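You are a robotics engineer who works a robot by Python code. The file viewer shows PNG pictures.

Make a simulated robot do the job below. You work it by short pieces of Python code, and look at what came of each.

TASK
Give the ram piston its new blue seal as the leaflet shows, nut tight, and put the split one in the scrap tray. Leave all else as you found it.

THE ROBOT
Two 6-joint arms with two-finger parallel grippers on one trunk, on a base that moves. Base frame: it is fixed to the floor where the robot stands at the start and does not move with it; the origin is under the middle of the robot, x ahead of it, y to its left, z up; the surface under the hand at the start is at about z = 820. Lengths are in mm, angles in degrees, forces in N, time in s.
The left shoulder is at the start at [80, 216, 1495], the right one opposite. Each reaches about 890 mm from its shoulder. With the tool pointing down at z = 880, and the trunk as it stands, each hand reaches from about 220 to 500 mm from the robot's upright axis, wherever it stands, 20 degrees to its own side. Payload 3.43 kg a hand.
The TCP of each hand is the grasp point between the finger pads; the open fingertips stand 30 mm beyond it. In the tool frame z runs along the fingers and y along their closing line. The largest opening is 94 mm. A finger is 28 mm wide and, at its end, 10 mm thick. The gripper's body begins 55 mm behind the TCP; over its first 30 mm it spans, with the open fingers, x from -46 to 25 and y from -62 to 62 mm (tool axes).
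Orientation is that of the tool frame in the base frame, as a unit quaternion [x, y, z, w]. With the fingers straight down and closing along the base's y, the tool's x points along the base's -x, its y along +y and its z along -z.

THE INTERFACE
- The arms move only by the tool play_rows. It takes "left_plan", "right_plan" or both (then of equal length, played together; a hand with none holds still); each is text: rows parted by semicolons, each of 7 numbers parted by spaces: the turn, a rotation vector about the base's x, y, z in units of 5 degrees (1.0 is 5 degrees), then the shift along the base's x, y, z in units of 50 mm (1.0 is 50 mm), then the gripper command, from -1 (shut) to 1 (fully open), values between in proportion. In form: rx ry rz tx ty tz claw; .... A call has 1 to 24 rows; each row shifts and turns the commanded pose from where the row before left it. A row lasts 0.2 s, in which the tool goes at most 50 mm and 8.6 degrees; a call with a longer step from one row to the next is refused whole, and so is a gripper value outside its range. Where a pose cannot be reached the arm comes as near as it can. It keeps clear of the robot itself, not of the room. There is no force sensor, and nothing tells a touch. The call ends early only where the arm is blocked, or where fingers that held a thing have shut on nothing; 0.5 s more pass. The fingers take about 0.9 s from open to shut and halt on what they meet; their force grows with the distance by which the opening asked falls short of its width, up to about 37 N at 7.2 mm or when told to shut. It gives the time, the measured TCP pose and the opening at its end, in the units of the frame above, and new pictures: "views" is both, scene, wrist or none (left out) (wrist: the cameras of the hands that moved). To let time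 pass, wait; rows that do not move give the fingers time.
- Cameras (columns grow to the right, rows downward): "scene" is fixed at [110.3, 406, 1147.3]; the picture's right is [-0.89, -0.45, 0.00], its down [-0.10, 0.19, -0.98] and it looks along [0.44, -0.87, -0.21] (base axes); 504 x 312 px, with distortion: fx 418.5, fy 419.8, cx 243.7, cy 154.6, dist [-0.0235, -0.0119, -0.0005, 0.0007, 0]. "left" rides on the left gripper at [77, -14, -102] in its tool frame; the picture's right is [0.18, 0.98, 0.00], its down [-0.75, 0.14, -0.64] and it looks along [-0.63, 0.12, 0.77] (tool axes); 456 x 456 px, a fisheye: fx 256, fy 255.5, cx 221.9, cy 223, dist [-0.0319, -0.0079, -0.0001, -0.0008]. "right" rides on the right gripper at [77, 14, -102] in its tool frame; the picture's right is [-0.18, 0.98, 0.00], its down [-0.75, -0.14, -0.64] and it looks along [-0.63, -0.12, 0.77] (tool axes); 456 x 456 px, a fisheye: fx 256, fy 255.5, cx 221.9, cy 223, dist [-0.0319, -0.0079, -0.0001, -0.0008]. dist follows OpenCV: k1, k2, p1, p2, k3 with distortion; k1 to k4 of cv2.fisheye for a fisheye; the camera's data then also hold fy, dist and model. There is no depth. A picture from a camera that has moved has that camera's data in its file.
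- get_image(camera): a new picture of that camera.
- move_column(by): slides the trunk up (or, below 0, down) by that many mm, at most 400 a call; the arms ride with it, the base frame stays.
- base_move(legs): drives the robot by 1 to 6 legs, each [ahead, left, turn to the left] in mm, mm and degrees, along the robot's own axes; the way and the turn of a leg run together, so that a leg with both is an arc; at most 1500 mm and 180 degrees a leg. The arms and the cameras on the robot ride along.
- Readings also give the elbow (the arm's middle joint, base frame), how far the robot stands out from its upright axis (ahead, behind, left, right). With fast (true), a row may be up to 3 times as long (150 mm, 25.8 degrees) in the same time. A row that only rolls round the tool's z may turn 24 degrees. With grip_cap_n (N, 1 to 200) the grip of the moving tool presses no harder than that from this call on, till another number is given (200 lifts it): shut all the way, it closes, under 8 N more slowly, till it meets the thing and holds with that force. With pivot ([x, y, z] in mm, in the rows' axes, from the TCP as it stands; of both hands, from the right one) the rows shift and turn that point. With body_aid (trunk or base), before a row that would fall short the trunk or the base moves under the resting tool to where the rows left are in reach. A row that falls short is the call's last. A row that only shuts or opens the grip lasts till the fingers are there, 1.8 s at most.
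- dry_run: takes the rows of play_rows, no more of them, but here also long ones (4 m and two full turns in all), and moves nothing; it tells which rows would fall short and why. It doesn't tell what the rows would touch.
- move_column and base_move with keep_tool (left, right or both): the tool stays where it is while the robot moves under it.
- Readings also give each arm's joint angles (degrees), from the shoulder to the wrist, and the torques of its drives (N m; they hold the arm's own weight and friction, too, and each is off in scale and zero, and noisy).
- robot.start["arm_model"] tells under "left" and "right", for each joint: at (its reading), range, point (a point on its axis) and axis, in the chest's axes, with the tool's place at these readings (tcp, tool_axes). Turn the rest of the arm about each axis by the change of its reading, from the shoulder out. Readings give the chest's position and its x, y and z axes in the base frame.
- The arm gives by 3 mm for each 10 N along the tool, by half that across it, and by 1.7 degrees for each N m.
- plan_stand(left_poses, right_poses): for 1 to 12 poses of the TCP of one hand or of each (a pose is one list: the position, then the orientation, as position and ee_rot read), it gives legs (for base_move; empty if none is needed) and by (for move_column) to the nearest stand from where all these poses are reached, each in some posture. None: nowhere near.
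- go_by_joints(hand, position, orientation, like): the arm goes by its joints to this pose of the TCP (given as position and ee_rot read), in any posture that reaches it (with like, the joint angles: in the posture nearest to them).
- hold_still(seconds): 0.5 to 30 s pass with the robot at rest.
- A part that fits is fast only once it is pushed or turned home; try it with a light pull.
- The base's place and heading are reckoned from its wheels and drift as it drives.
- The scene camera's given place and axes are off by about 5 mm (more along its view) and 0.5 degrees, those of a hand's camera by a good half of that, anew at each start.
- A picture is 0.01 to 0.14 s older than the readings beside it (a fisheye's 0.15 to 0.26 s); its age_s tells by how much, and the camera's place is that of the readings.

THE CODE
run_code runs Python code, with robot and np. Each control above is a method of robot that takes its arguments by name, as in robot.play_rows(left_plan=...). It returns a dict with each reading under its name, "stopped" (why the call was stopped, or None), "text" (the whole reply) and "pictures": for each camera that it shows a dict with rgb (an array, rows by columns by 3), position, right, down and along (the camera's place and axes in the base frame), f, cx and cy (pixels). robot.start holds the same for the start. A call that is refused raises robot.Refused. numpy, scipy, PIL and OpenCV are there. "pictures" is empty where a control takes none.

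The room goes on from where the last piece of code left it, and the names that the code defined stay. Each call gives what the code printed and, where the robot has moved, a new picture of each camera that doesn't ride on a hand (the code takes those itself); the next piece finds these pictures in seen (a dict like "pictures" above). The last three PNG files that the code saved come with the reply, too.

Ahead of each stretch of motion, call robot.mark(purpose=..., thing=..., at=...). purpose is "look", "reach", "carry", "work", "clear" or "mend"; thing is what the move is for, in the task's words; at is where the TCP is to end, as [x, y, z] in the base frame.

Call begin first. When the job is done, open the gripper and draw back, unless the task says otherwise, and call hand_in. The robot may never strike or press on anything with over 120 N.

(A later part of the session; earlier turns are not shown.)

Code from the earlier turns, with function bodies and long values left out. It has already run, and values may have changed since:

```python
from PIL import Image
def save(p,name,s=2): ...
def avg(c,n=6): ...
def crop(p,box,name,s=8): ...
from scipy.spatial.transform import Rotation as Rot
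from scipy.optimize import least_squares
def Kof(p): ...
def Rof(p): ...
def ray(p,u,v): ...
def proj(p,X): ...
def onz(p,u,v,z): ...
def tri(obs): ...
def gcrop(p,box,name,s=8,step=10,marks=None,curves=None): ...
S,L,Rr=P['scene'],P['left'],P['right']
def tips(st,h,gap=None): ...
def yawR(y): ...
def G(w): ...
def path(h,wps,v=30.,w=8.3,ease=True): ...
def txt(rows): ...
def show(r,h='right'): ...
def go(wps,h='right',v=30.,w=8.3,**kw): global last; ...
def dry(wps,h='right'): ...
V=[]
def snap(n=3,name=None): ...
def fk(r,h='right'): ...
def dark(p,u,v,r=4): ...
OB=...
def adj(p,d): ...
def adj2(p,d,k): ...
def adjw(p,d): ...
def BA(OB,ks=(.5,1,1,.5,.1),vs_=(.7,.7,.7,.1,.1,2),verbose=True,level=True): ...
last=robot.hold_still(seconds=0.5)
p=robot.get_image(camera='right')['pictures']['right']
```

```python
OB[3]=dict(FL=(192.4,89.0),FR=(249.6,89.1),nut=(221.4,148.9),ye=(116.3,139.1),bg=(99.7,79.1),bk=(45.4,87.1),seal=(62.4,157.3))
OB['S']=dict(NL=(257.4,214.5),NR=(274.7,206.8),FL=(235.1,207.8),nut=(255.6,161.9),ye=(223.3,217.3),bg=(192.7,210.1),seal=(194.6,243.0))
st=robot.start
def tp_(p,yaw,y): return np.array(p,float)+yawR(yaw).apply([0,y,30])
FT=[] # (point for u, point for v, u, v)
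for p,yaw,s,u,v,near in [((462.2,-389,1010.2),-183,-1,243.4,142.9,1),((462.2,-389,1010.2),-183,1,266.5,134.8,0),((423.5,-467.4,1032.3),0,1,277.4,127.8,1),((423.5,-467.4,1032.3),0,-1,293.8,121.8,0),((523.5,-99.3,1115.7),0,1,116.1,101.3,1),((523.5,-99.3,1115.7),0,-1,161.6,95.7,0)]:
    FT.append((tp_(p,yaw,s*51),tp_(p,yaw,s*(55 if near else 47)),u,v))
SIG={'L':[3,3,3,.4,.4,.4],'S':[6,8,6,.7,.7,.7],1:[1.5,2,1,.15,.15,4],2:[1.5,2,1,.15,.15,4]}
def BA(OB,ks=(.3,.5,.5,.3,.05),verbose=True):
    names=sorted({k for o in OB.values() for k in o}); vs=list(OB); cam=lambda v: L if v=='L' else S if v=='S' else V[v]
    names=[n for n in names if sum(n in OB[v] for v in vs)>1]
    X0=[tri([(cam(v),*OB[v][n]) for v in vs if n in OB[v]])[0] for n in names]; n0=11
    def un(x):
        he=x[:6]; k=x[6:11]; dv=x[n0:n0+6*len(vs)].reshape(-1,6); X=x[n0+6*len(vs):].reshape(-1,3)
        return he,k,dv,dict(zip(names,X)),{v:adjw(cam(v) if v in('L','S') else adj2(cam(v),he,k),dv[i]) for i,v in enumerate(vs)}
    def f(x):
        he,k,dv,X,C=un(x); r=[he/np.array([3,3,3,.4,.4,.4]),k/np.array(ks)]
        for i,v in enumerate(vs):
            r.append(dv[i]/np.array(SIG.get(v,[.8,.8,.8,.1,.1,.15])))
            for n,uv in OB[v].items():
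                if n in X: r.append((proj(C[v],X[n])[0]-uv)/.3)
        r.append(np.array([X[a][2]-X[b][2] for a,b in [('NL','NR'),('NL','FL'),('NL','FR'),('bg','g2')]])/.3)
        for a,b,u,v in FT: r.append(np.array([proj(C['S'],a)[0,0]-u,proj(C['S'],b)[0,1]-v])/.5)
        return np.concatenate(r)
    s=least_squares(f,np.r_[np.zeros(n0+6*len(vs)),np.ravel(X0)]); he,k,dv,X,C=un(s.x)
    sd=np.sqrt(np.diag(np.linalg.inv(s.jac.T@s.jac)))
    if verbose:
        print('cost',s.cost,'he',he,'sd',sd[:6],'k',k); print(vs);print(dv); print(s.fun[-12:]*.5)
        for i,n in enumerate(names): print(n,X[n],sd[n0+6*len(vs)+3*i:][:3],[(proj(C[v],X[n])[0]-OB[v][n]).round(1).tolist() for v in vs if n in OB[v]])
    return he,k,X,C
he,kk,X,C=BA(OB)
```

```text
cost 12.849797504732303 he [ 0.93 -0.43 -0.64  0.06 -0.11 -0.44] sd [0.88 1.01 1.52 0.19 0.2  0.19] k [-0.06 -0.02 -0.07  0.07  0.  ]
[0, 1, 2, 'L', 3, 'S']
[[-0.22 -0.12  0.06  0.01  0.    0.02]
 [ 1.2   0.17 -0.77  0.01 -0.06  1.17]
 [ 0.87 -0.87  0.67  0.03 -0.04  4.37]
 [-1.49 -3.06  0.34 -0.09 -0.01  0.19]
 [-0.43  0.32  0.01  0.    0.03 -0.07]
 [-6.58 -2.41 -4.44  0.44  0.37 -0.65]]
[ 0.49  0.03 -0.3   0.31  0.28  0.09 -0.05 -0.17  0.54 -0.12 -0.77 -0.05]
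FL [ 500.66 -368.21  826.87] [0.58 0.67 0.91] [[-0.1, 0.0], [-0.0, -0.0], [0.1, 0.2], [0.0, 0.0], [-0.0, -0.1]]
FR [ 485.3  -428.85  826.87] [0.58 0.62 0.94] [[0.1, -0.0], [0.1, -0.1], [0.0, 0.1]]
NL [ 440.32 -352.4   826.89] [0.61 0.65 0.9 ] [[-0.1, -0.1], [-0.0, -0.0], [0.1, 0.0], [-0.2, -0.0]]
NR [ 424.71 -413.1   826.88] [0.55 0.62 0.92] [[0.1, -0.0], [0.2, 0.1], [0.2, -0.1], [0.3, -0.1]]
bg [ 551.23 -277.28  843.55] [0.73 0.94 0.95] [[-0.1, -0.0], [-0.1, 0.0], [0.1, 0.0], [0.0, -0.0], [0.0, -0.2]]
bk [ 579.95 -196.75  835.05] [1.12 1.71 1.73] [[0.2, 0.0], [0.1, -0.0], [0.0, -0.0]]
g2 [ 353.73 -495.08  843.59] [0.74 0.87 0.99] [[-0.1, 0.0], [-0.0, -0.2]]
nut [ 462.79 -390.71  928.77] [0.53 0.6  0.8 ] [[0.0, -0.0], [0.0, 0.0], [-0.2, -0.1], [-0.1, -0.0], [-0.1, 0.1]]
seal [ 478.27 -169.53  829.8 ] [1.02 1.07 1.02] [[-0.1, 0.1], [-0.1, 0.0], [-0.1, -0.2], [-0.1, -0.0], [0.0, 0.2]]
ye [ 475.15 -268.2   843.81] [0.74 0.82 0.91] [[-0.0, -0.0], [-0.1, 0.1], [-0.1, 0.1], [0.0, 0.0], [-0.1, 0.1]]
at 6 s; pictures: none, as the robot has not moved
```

```python
AX=np.array([462.8,-390.7]); SC=C['S']
def sc(p): q=dict(SC); q['rgb']=p['rgb']; return q
def circ(c,r,z,n=48): a=np.linspace(0,2*np.pi,n,endpoint=False); return np.c_[c[0]+r*np.cos(a),c[1]+r*np.sin(a),np.full(n,z)]
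from scipy.ndimage import map_coordinates
def samp(p,uv): return np.stack([map_coordinates(p['rgb'][...,k].astype(float),[uv[:,1],uv[:,0]],order=3) for k in range(3)],1)
# radii from the near-vertical views
def radprof(p,c,z,ang,rs): 
    pts=np.c_[c[0]+rs*np.cos(np.radians(ang)),c[1]+rs*np.sin(np.radians(ang)),np.full(len(rs),z)]; return samp(p,proj(p,pts))
for nm,v,uv,z in [('nut',3,(202.8,148),928.8),('nut',3,(239.8,148),928.8),('hole',3,(215.8,149),928.8),('hole',3,(227,149),928.8),('red',3,(190,140),914),('red',3,(253,140),914),('red',1,(236,120.2),914),('red',1,(235,62),914)]:
    print(nm,np.linalg.norm(onz(C[v],*uv,z)[:2]-AX))
for uv in [(46.3,155),(66,175.3),(53.2,156),(71.6,159)]: print('seal',np.linalg.norm(onz(C[3],*uv,829.8)[:2]-X['seal'][:2]))
d=SC['position'][:2]-AX; d/=np.linalg.norm(d)
zs=np.arange(860,920,1.)
for z,c in zip(zs,samp(SC,proj(SC,np.c_[np.tile(AX+d*26,(len(zs),1)),zs]))): print(z,c.round())
```

```text
nut 14.323202700400547
nut 14.292603120898997
hole 4.267532346804441
hole 4.3844545348189845
red 25.78420867092705
red 26.29742631767734
red 25.39626879020467
red 26.23882503990498
seal 29.657649650224254
seal 29.248872316193637
seal 16.54291415029995
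seal 16.083897511523332
860.0 [79. 84. 72.]
861.0 [80. 84. 72.]
862.0 [82. 86. 74.]
863.0 [84. 87. 76.]
864.0 [85. 88. 77.]
865.0 [85. 88. 75.]
866.0 [84. 87. 74.]
867.0 [85. 88. 74.]
868.0 [89. 92. 78.]
869.0 [ 97. 100.  86.]
870.0 [104. 108.  93.]
871.0 [105. 109.  94.]
872.0 [101. 105.  91.]
873.0 [ 98. 102.  88.]
874.0 [ 96. 100.  87.]
875.0 [94. 98. 86.]
876.0 [93. 96. 84.]
877.0 [91. 93. 81.]
878.0 [90. 88. 76.]
879.0 [84. 80. 67.]
880.0 [75. 68. 54.]
881.0 [69. 58. 43.]
882.0 [72. 59. 43.]
883.0 [81. 65. 49.]
884.0 [87. 70. 54.]
885.0 [88. 70. 54.]
886.0 [82. 65. 49.]
887.0 [72. 56. 40.]
888.0 [63. 47. 31.]
889.0 [60. 46. 31.]
890.0 [77. 65. 50.]
891.0 [117. 108.  93.]
892.0 [161. 154. 139.]
893.0 [186. 182. 166.]
894.0 [194. 191. 175.]
895.0 [192. 191. 174.]
896.0 [186. 186. 169.]
897.0 [183. 182. 165.]
898.0 [185. 182. 164.]
899.0 [193. 186. 169.]
900.0 [202. 189. 172.]
901.0 [200. 177. 161.]
902.0 [179. 143. 129.]
903.0 [150. 101.  87.]
904.0 [124.  61.  49.]
905.0 [109.  35.  23.]
906.0 [110.  27.  15.]
907.0 [118.  30.  19.]
908.0 [124.  33.  23.]
909.0 [123.  34.  24.]
910.0 [120.  34.  24.]
911.0 [116.  35.  26.]
912.0 [111.  37.  30.]
913.0 [106.  40.  34.]
914.0 [101.  44.  39.]
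915.0 [96. 49. 44.]
916.0 [93. 53. 49.]
917.0 [89. 56. 52.]
918.0 [84. 56. 53.]
919.0 [76. 54. 50.]
at 6 s; pictures: none, as the robot has not moved
```

```python
W=[(None,None,None)]
def cal(p): return adj2(p,he,kk)
def stack(): return [circ(AX,14.3,928.8),circ(AX,26,914),circ(AX,28,902),circ(AX,29.5,891.5),circ(AX,26,879.5),circ(AX,26,868)]
go([((461.7,-389.7,970),-186,G(50),20),((461.7,-389.7,947.5),None,None,12)]+W*2)
p=snap()
gcrop(cal(p),(160,110,290,240),'a.png',7,curves=[circ(AX,14.3,928.8),circ(AX,4.3,928.8,16),circ(AX,26,914)])
gcrop(sc(p['scene']),(225,140,290,205),'b.png',14,curves=stack());
```

```text
t 7.5 stopped None | pos [460.5, -390.8, 948.4] cmd [ 461.7 -389.7  947.5] yaw -186 roterr [-0.11  0.12  0.27] gap 50.1
   q [24.6, 10.0, 0.0, 88.4, -0.1, -98.4, 161.1] tau [1.0, 11.88, 0.54, 6.5, -0.11, -0.14, -0.01] chest [0.6, -0.2, 1494.7]
view 4 [ 460.5 -390.8  948.4] [ 1.   -0.05 -0.    0.  ]
at 8 s; pictures: scene, a.png, b.png
```

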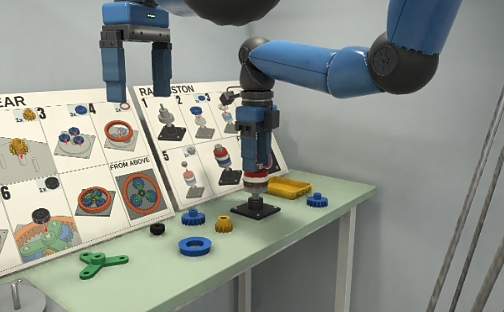

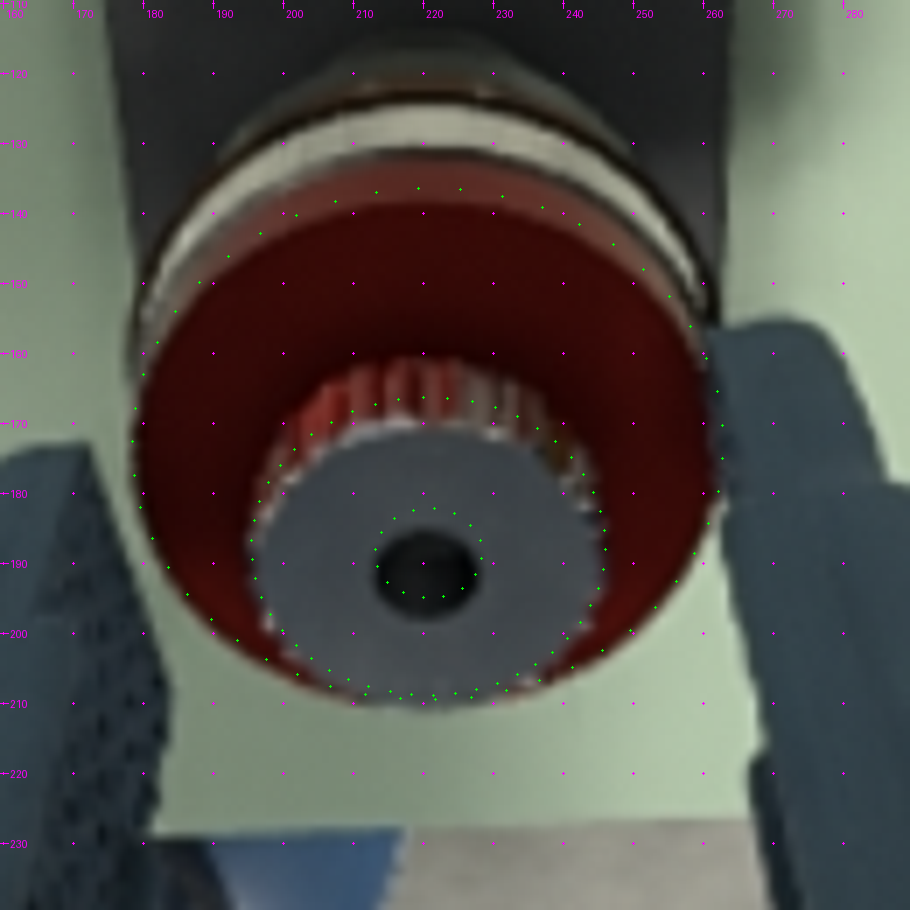

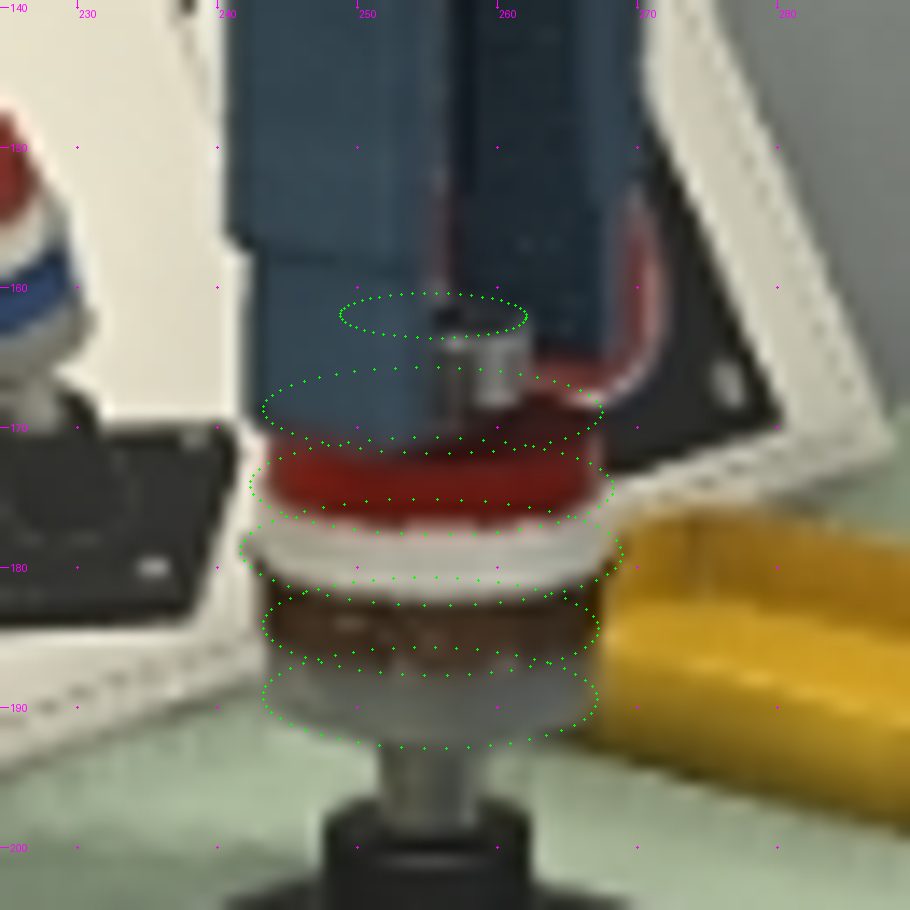

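```python
# camera in the tool frame (nominal, averaged over the views)
Rs=Rot.from_matrix([ (yawR(p['cmd']['yaw']).as_matrix().T@Rof(p).T) for p in V]).mean().as_matrix()
print(Rs.T.round(4).tolist())
TC=dict(V[0]); TC['position']=np.array([76.8,14.3,-102.]); TC['right'],TC['down'],TC['along']=Rs.T
def toolcam(p): q=adj2(TC,he,kk); q['rgb']=p['rgb']; return q
def implied(p): return p['position']-yawR(p['cmd']['yaw']).apply(TC['position'])
for p in V: print(p['cmd']['p'],p['tp']-p['cmd']['p'],implied(p)-p['cmd']['p'])
print('fk',fk(last)[0])
tc=toolcam(V[4])
print('nut',onz(tc,220.6,191.7,948-928.8), 'view3',onz(tc,221.4,148.9,1010.2-928.8))
for uv in [(172.5,173),(184,207.5),(261,156.5),(139,180.5),(153,214),(298,151.3),(299,191)]: print(uv,onz(tc,*uv,30))
```

```text
[[-0.1847, 0.9828, -0.0004], [-0.7533, -0.1418, -0.6422], [-0.6312, -0.1183, 0.7665]]
[ 423.  -467.4 1032.1] [0. 0. 0.] [ 0.9 -0.3 -0.2]
[ 442. -428. 1024.] [-0.5  0.2  3.2] [ 0.8 -0.3  0.3]
[ 461. -388. 1010.] [ 1.3 -1.2 -0.1] [ 0.95 -1.9   0.  ]
[ 461. -388. 1010.] [ 1.4 -1.5  0.1] [ 2.75 -1.4   0.1 ]
[ 461.7 -389.7  947.5] [-1.2 -1.1  0.9] [0.22 0.75 1.1 ]
fk [ 460.89 -390.37  949.14]
nut [-0.11  0.53 19.2 ] view3 [-0.69  1.21 81.4 ]
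(172.5, 173) [ 11.91 -26.16  30.  ]
(184, 207.5) [-14.22 -26.34  30.  ]
(261, 156.5) [12.49 26.48 30.  ]
(139, 180.5) [ 11.79 -48.46  30.  ]
(153, 214) [-15.1  -48.67  30.  ]
(298, 151.3) [12.67 48.49 30.  ]
(299, 191) [-15.32  48.27  30.  ]
at 8 s; pictures: none, as the robot has not moved
```

```python
robot.mark(purpose='work',thing='nut',at=[462.5,-390.7,947])
go([((461.9,-390.2,946.3),None,None),(None,None,-1)]+W*1)
p=snap(); a=gcrop(p,(170,120,280,230),None,5)
go([(None,-166,None)],w=7)
go([(None,-26,None)]+W*2,w=16)
p=snap(); b=gcrop(p,(170,120,280,230),None,5)
def cat(ims,name):
    im=Image.new('RGB',(sum(i.width for i in ims),max(i.height for i in ims))); x=0
    for i in ims: im.paste(i,(x,0)); x+=i.width
    im.save(name)
cat([a,b],'a.png'); save(p,'b.png')
```

```text
t 8.6 stopped None | pos [460.8, -390.7, 947.1] cmd [ 461.9 -390.2  946.3] yaw -186 roterr [-0.1   0.23  0.04] gap 26.9
   q [24.6, 10.2, 0.0, 87.8, 0.0, -98.1, 161.3] tau [1.16, 12.1, 0.49, 6.17, -0.19, -0.07, 0.03] chest [0.4, 0.1, 1494.8]
view 5 [ 460.8 -390.7  947.1] [ 1.   -0.05 -0.    0.  ]
t 9.6 stopped None | pos [460.8, -390.8, 947.2] cmd [ 461.9 -390.2  946.3] yaw -166 roterr [-0.03  0.23  0.01] gap 26.9
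   q [24.6, 10.2, 0.0, 87.8, -0.1, -98.1, 141.4] tau [0.6, 12.29, 0.6, 6.2, -0.08, 0.06, -0.12] chest [0.3, -0.1, 1494.7]
t 11.8 stopped None | pos [462.2, -390.7, 947.1] cmd [ 461.9 -390.2  946.3] yaw -26 roterr [-0.03 -0.11 -0.02] gap 27.2
   q [24.7, 10.0, 0.0, 88.2, 0.0, -98.0, 1.2] tau [0.92, 10.04, 0.54, 5.27, 0.13, -0.66, -0.03] chest [1.3, -0.7, 1494.2]
view 6 [ 462.2 -390.7  947.1] [0.23 0.97 0.   0.  ]
at 12 s; pictures: scene, a.png, b.png
```

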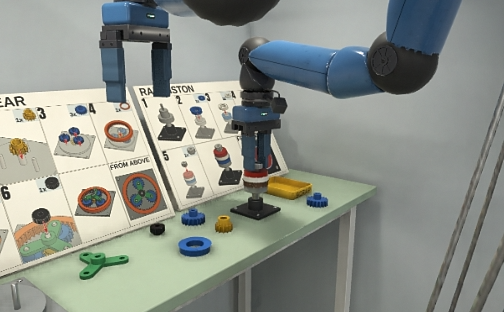

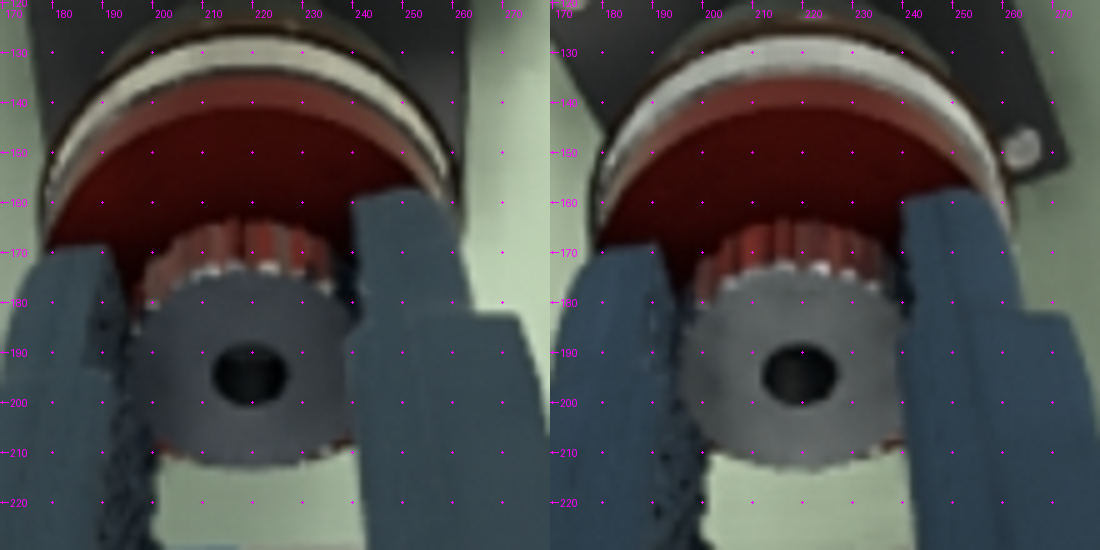

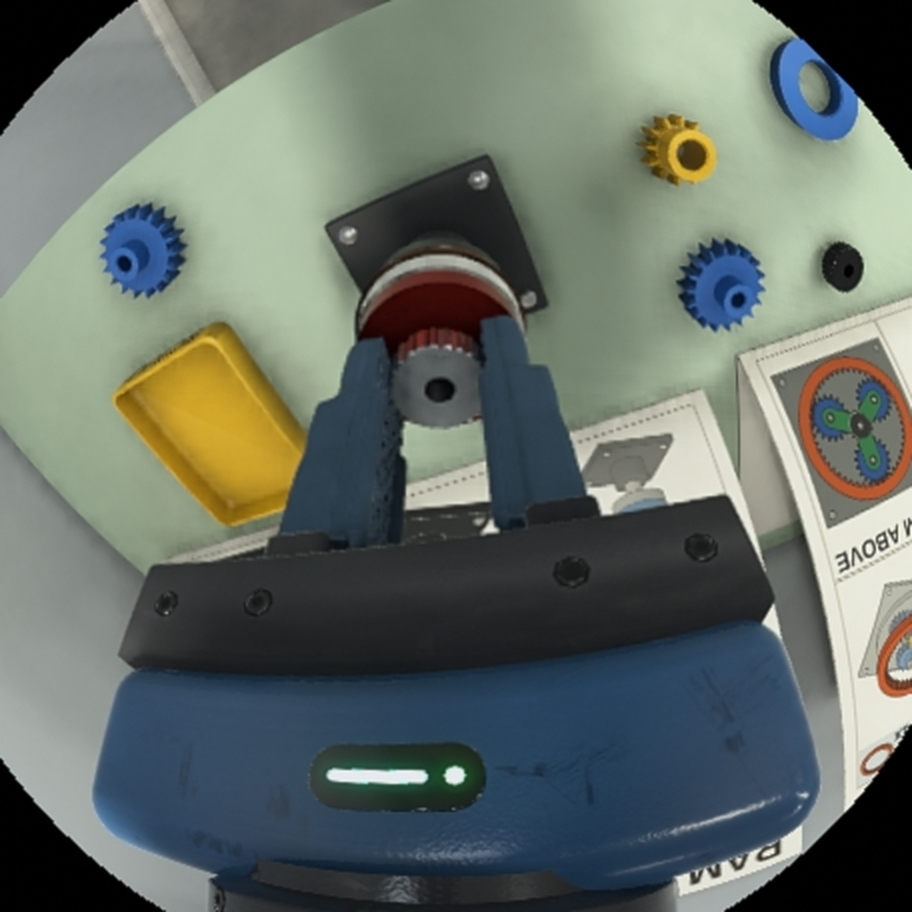

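```python
go([((461.9,-390.2,949),140,None)]+W*2,w=8.4)
p=snap(); c=gcrop(p,(170,120,280,230),None,5)
cat([a,b,c],'a.png'); save(p,'b.png')
cat([gcrop(V[i]['scene'],(235,145,280,195),None,10) for i in(3,6,7)],'c.png')
```

```text
t 16.3 stopped None | pos [462.2, -390.6, 947.3] cmd [ 461.9 -390.2  949. ] yaw 140 roterr [ 0.04  0.11 -0.13] gap 27.2
   q [24.6, 10.1, 0.0, 88.2, 0.1, -98.2, -164.6] tau [0.58, 13.98, 0.36, 7.12, -0.39, 0.09, 0.07] chest [1.2, -0.8, 1496.1]
view 7 [ 462.2 -390.6  947.3] [ 0.94 -0.34 -0.    0.  ]
at 16 s; pictures: scene, a.png, b.png, c.png
```

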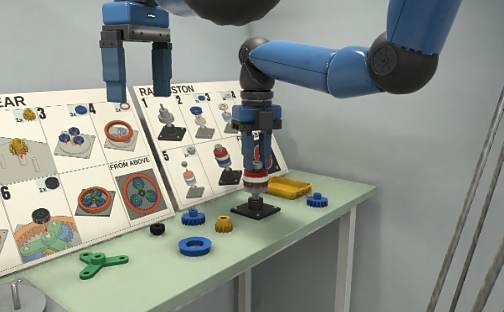

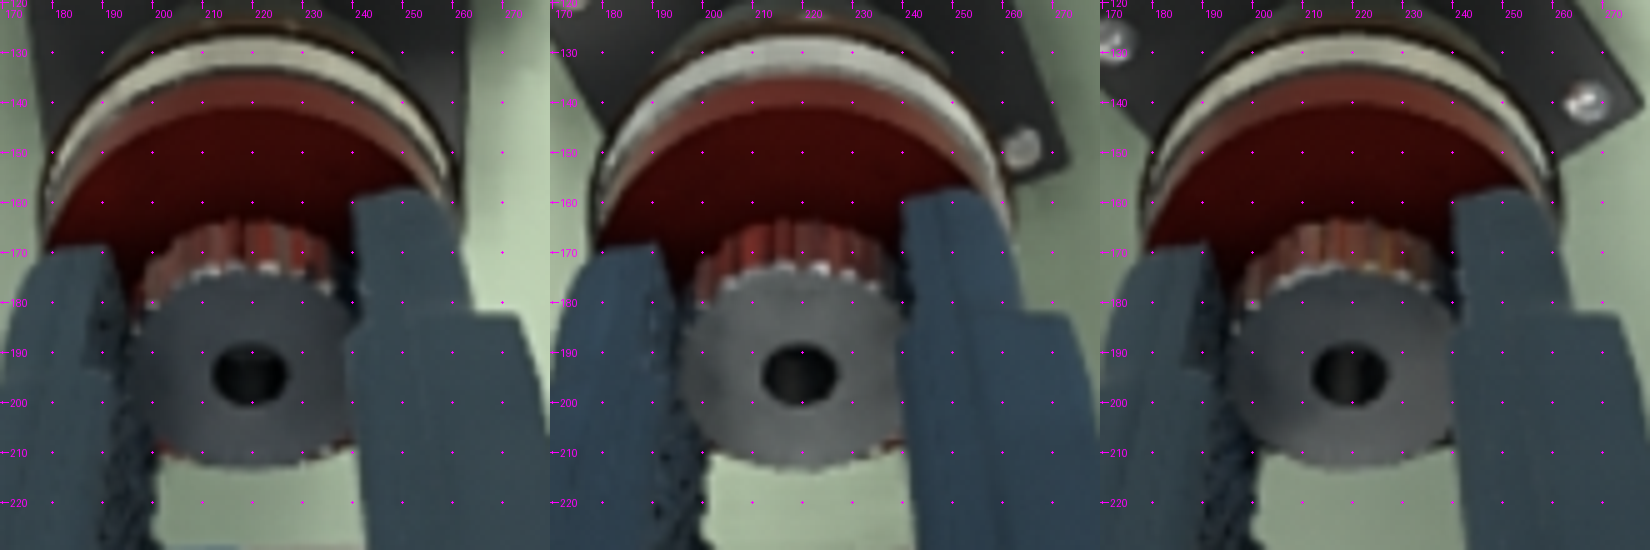

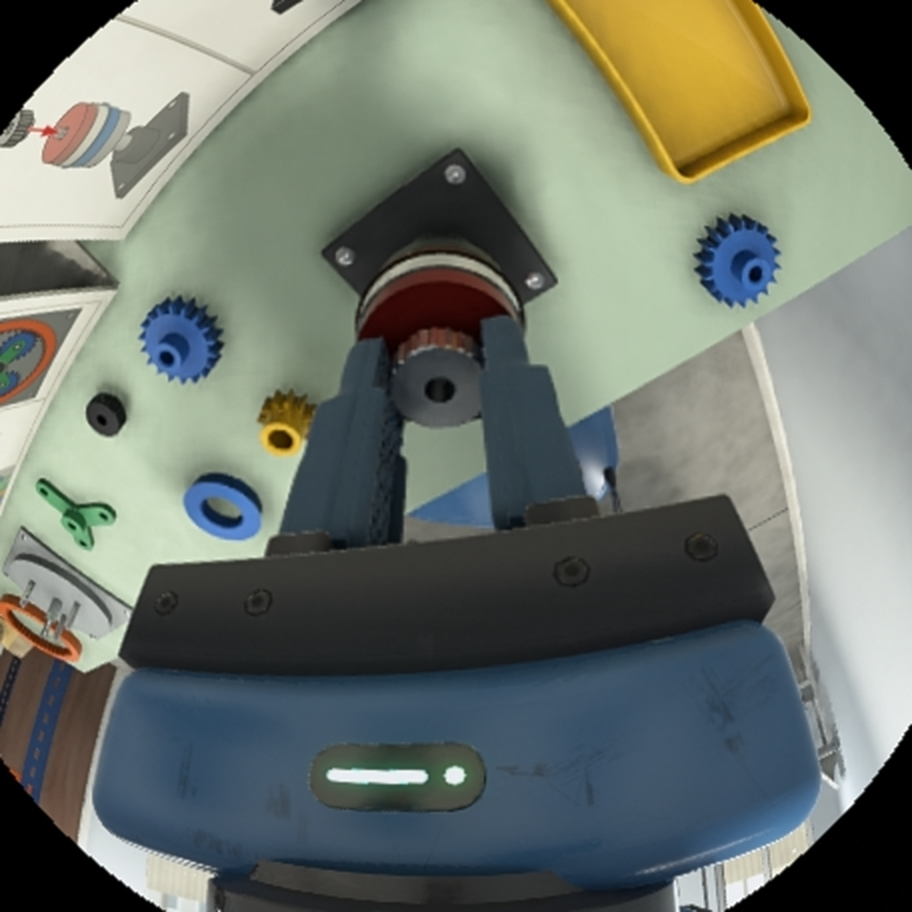

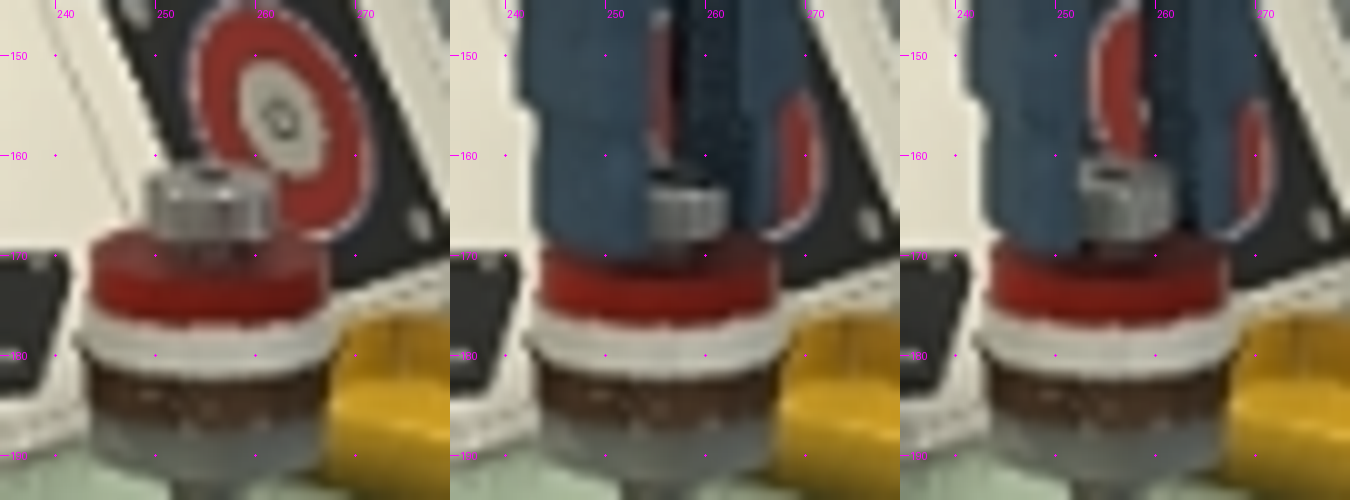

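```python
go([(None,None,G(42)),((461.9,-390.2,946.3),None,None)])
go([(None,-186,None),(None,None,-1)],w=23.5)
go([((461.9,-390.2,948.5),-178,None),(None,-26,None)]+W*2,w=16)
p=snap(); c=gcrop(p,(170,120,280,230),None,5)
cat([a,b,c],'a.png')
cat([gcrop(V[i]['scene'],(235,145,280,195),None,10) for i in(3,6,-1)],'c.png')
```

```text
t 17.4 stopped None | pos [460.4, -391.9, 946.7] cmd [ 461.9 -390.2  946.3] yaw 140 roterr [ 0.04  0.11 -0.13] gap 42.1
   q [24.8, 10.1, 0.0, 87.9, 0.1, -98.0, -164.7] tau [1.22, 12.18, 0.43, 6.45, -0.12, 0.02, -0.04] chest [1.3, -0.6, 1496.1]
t 21.5 stopped None | pos [462.6, -389.4, 946.4] cmd [ 461.9 -390.2  946.3] yaw -186 roterr [ 0.01  0.23 -0.07] gap 26.5
   q [24.6, 10.4, 0.0, 87.4, 0.0, -98.1, 161.5] tau [1.03, 13.45, 0.49, 6.34, -0.08, -0.01, 0.04] chest [1.0, -0.3, 1496.1]
t 24.2 stopped None | pos [461.6, -389.7, 946.9] cmd [ 461.9 -390.2  948.5] yaw -26 roterr [ 0.25  0.06 -0.02] gap 26.5
   q [24.7, 10.2, 0.0, 87.9, 0.1, -98.3, 1.3] tau [0.79, 16.07, 0.32, 7.79, -0.3, 0.31, 0.05] chest [1.3, -0.9, 1496.1]
view 8 [ 461.6 -389.7  946.9] [ 0.23  0.97  0.   -0.  ]
at 24 s; pictures: scene, a.png, c.png
```

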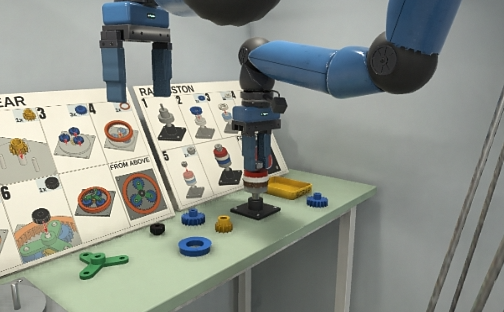

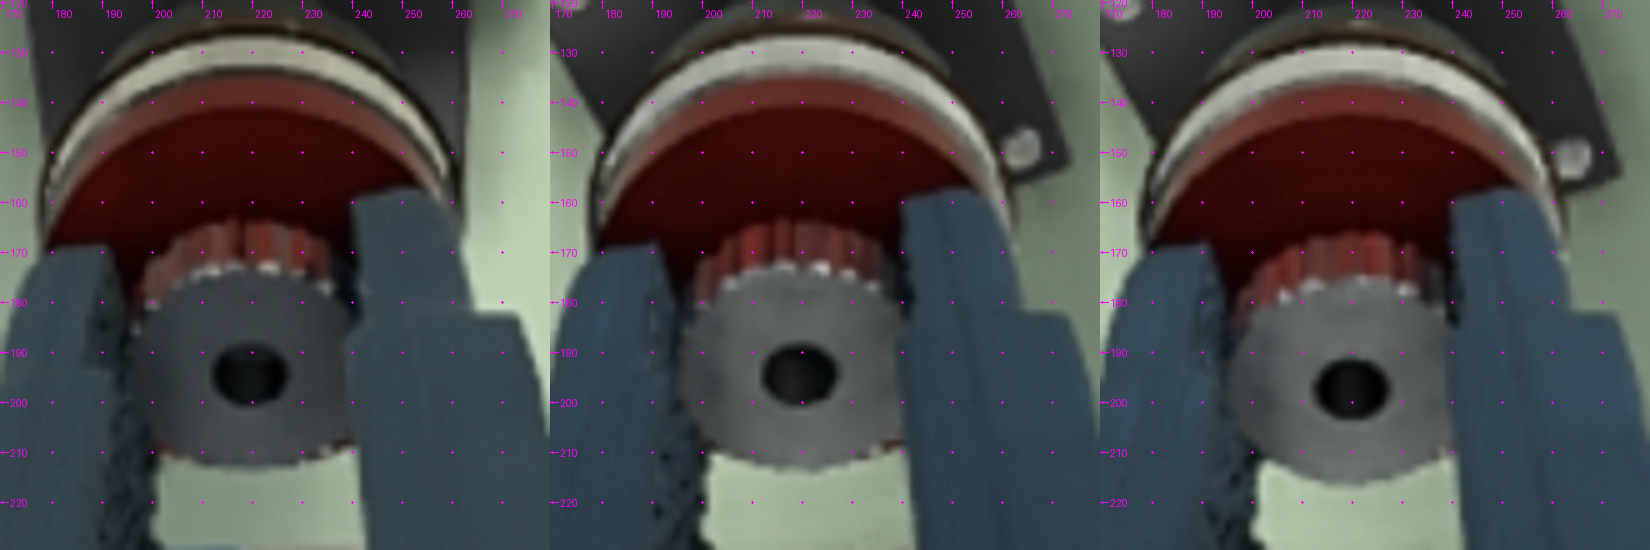

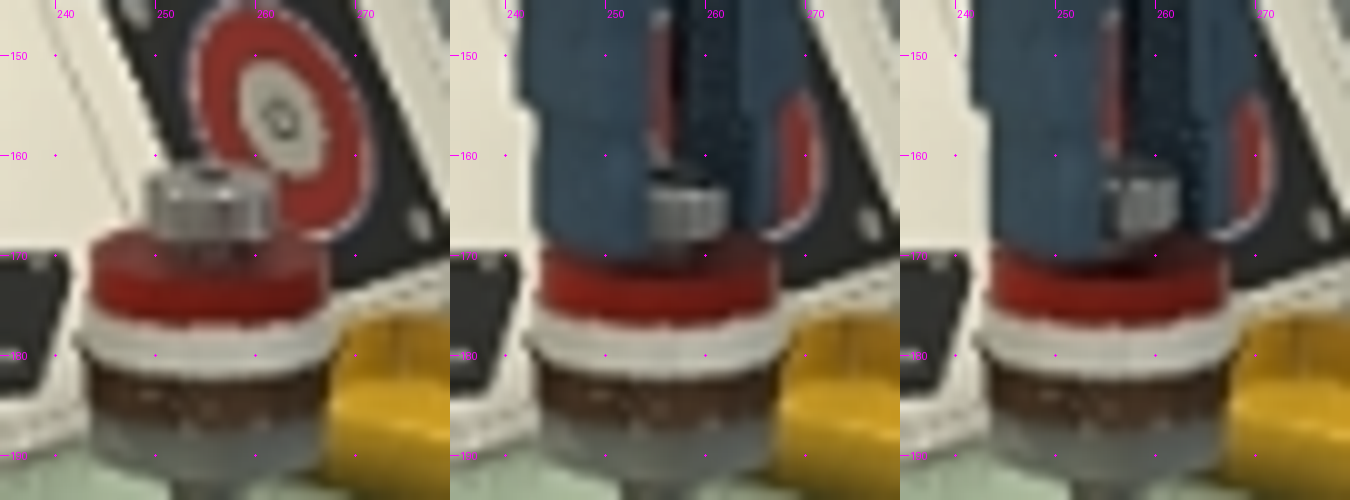

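```python
go([(None,140,None)]+W*2,w=18)
p=snap(); d_=gcrop(p,(170,120,280,230),None,5)
cat([b,c,d_],'a.png')
cat([gcrop(V[i]['scene'],(235,145,280,195),None,10) for i in(3,7,-1)],'c.png')
```

```text
t 26.7 stopped None | pos [463.3, -391.0, 948.0] cmd [ 461.9 -390.2  948.5] yaw 140 roterr [-0.22  0.08 -0.13] gap 26.5
   q [24.5, 10.1, 0.0, 88.1, -0.2, -98.1, -164.5] tau [0.68, 12.27, 0.59, 6.75, 0.23, -0.21, 0.03] chest [1.5, -1.1, 1496.1]
view 9 [ 463.3 -391.   948. ] [ 0.94 -0.34  0.    0.  ]
at 27 s; pictures: scene, a.png, c.png
```

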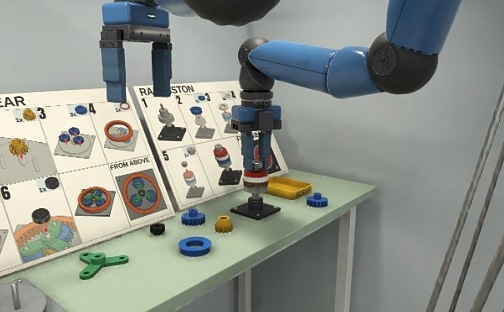

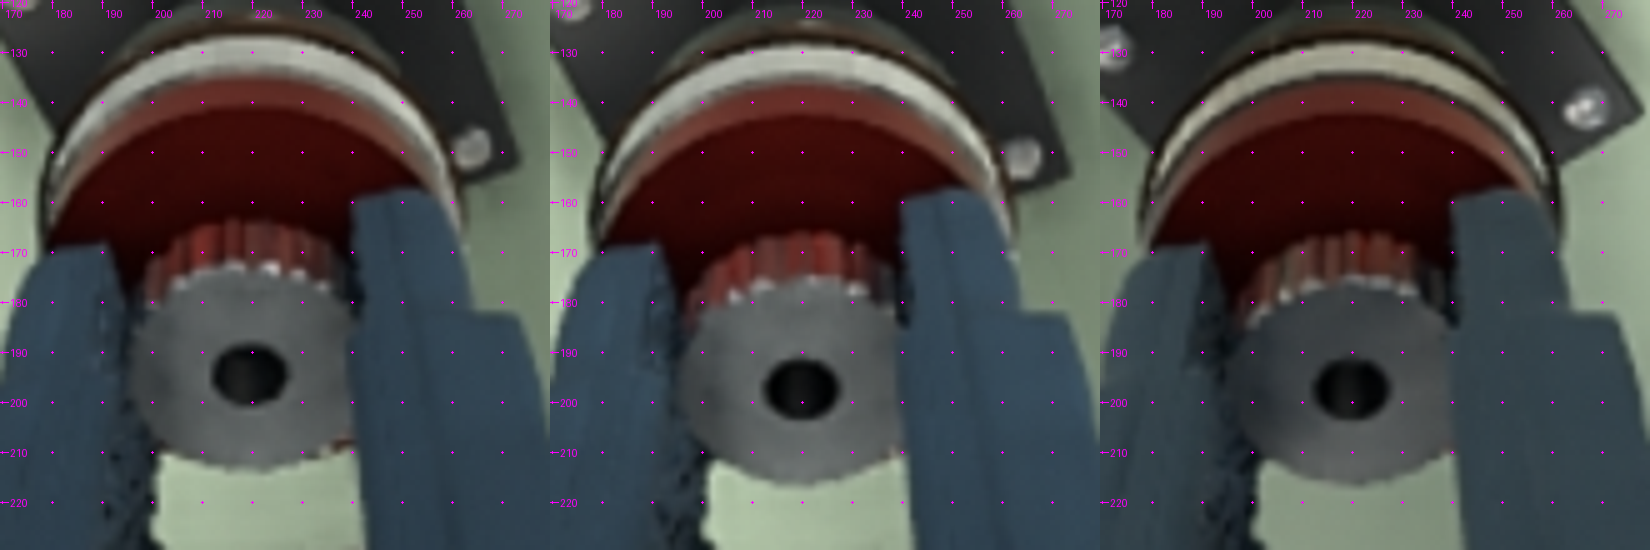

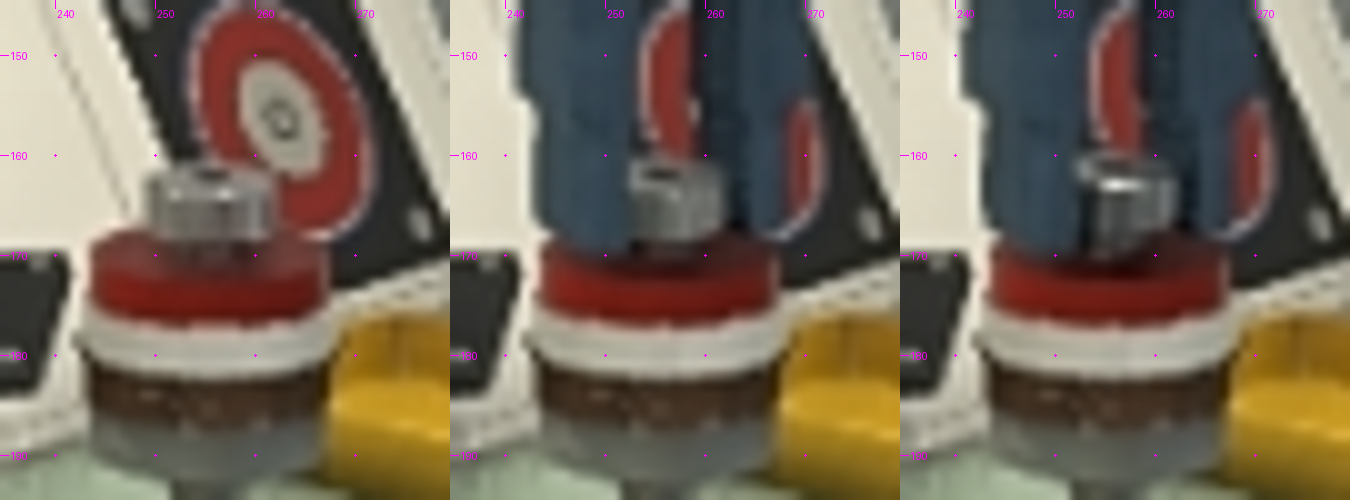

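```python
print(fk(last)[0])
go([((461.9,-390.2,952.5),None,None,2)]+W*2); print(fk(last)[0])
p=snap(); e_=gcrop(p,(170,120,280,230),None,5)
cat([d_,e_],'a.png')
cat([gcrop(V[i]['scene'],(235,145,280,195),None,10) for i in(3,-2,-1)],'c.png')
```

```text
[ 462.81 -391.08  949.4 ]
t 27.6 stopped None | pos [463.3, -391.1, 948.0] cmd [ 461.9 -390.2  952.5] yaw 140 roterr [-0.04 -0.11 -0.13] gap 26.5
   q [24.6, 10.0, 0.0, 88.3, -0.1, -98.2, -164.5] tau [1.14, 18.76, 0.41, 9.57, -0.21, 0.06, 0.05] chest [0.9, -1.9, 1494.1]
[ 461.19 -391.75  947.39]
view 10 [ 463.3 -391.1  948. ] [ 0.94 -0.34  0.    0.  ]
at 28 s; pictures: scene, a.png, c.png
```

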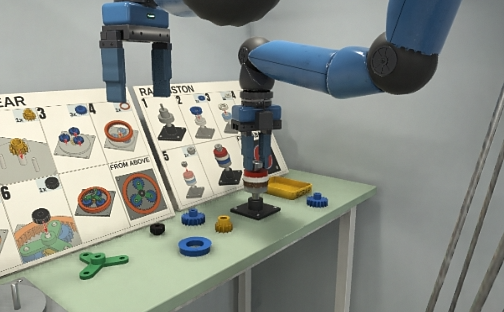

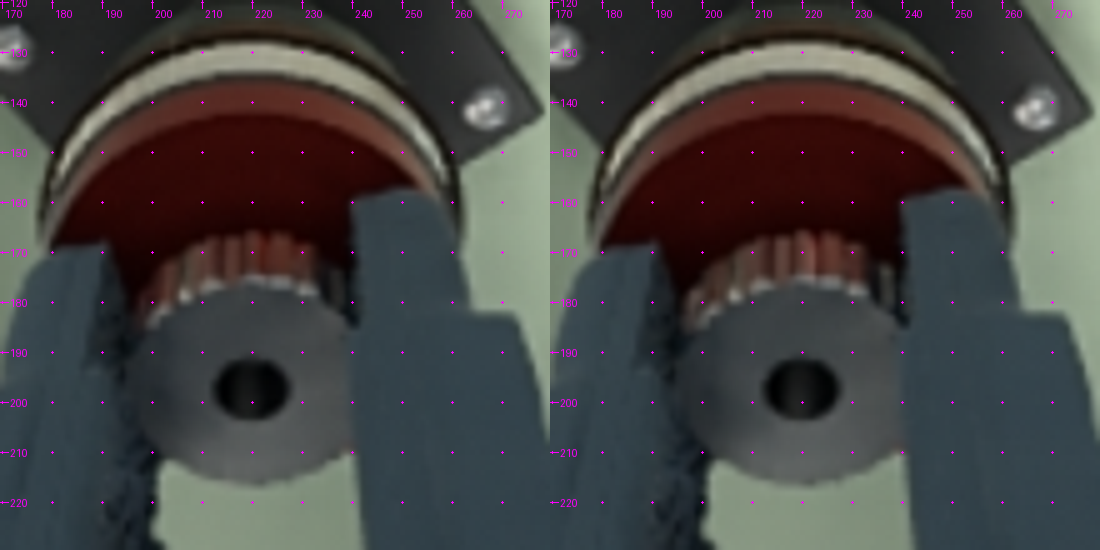

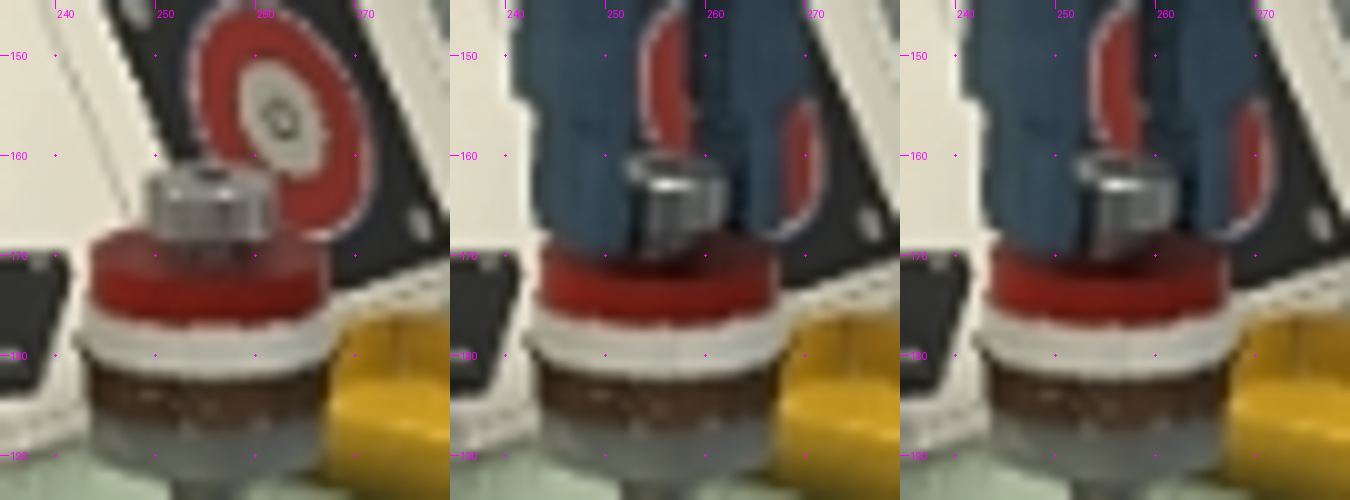

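```python
go([((461.9,-390.2,948.8),None,None),(None,None,G(42)),(None,-186,None),(None,None,-1)],w=23.5)
go([((461.9,-390.2,952.3),-178,None),(None,-26,None)]+W*2,w=18); print(fk(last)[0])
p=snap(); e_=gcrop(p,(170,120,280,230),None,5)
cat([c,e_],'a.png')
cat([gcrop(V[i]['scene'],(235,145,280,195),None,10) for i in(3,8,-1)],'c.png')
```

```text
t 32.2 stopped None | pos [462.9, -390.7, 949.2] cmd [ 461.9 -390.2  948.8] yaw -186 roterr [0.01 0.11 0.16] gap 26.9
   q [24.6, 10.2, 0.0, 88.1, -0.1, -98.4, 161.4] tau [-0.45, 12.45, 0.44, 6.36, 0.25, -0.21, 0.05] chest [1.8, -0.4, 1495.2]
t 34.7 stopped None | pos [461.2, -390.2, 949.5] cmd [ 461.9 -390.2  952.3] yaw -26 roterr [0.27 0.17 0.23] gap 26.6
   q [24.7, 10.1, 0.0, 88.4, 0.1, -98.7, 1.2] tau [1.68, 17.09, 0.56, 9.12, -0.49, 0.39, 0.01] chest [2.0, -0.3, 1495.2]
[ 462.   -390.37  950.06]
view 11 [ 461.2 -390.2  949.5] [ 0.22  0.97  0.   -0.  ]
at 35 s; pictures: scene, a.png, c.png
```

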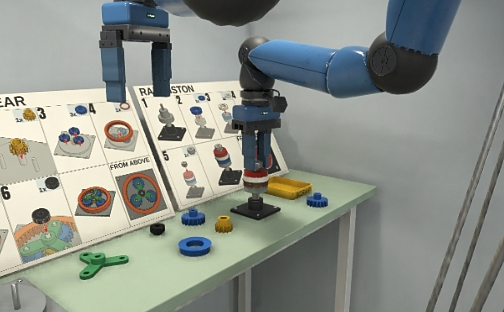

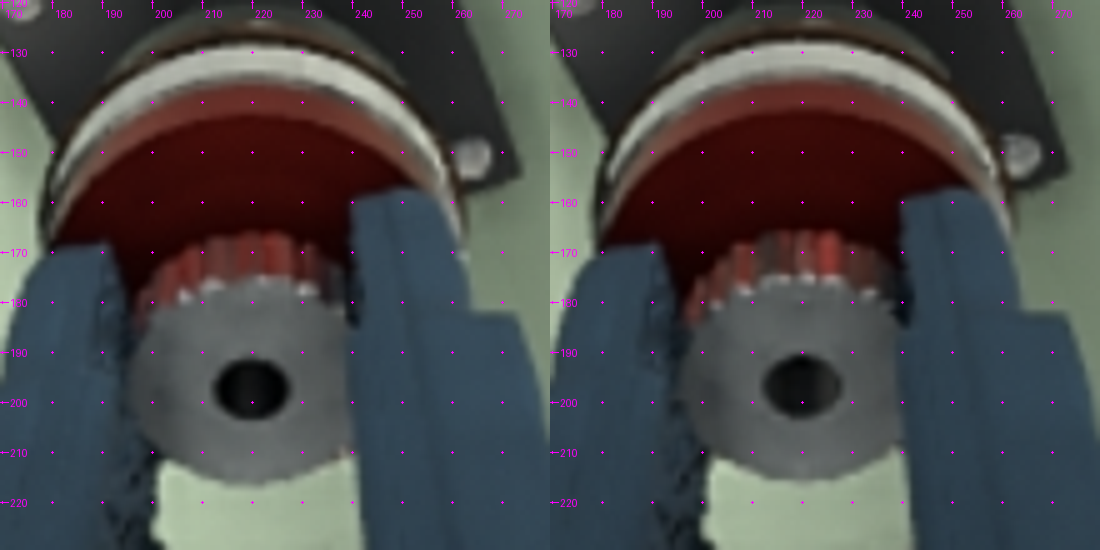

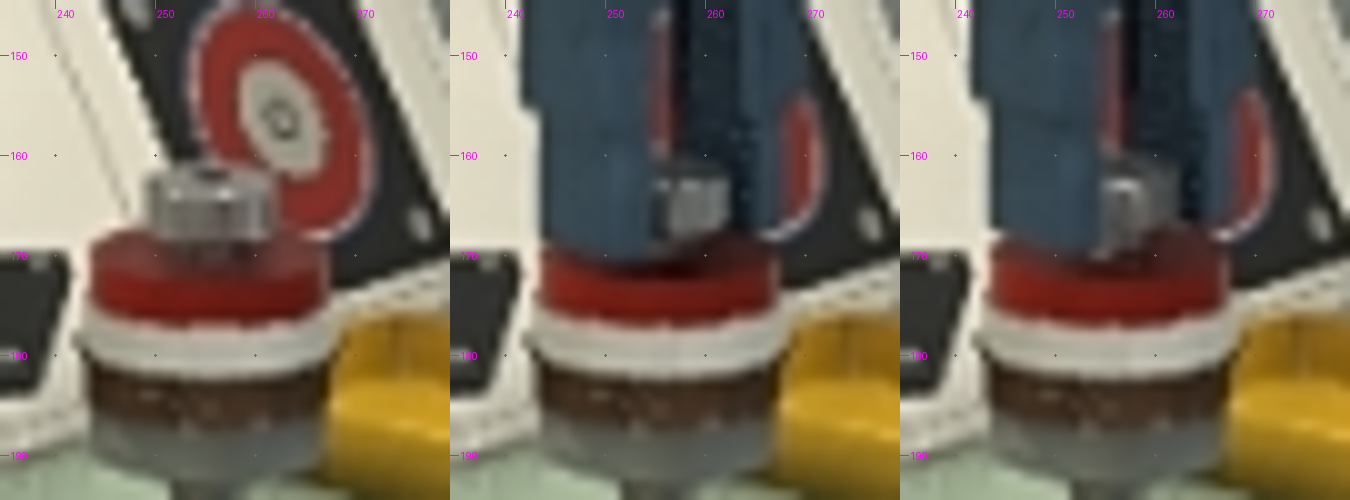

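```python
go([((461.9,-390.2,953.3),-18,None),(None,140,None)]+W*2,w=18); print(fk(last)[0])
p=snap(); e_=gcrop(p,(170,120,280,230),None,5)
cat([d_,e_],'a.png')
cat([gcrop(V[i]['scene'],(235,145,280,195),None,10) for i in(3,9,-1)],'c.png')
```

```text
t 37.2 stopped None | pos [462.2, -391.2, 949.9] cmd [ 461.9 -390.2  953.3] yaw 140 roterr [-0.14  0.29 -0.13] gap 26.6
   q [24.5, 10.2, 0.0, 88.5, -0.2, -98.8, -164.4] tau [0.64, 19.15, 0.41, 9.79, -0.05, -0.02, 0.06] chest [1.0, -2.0, 1495.1]
[ 461.76 -391.57  950.81]
view 12 [ 462.2 -391.2  949.9] [ 0.94 -0.34 -0.    0.  ]
at 37 s; pictures: scene, a.png, c.png
```

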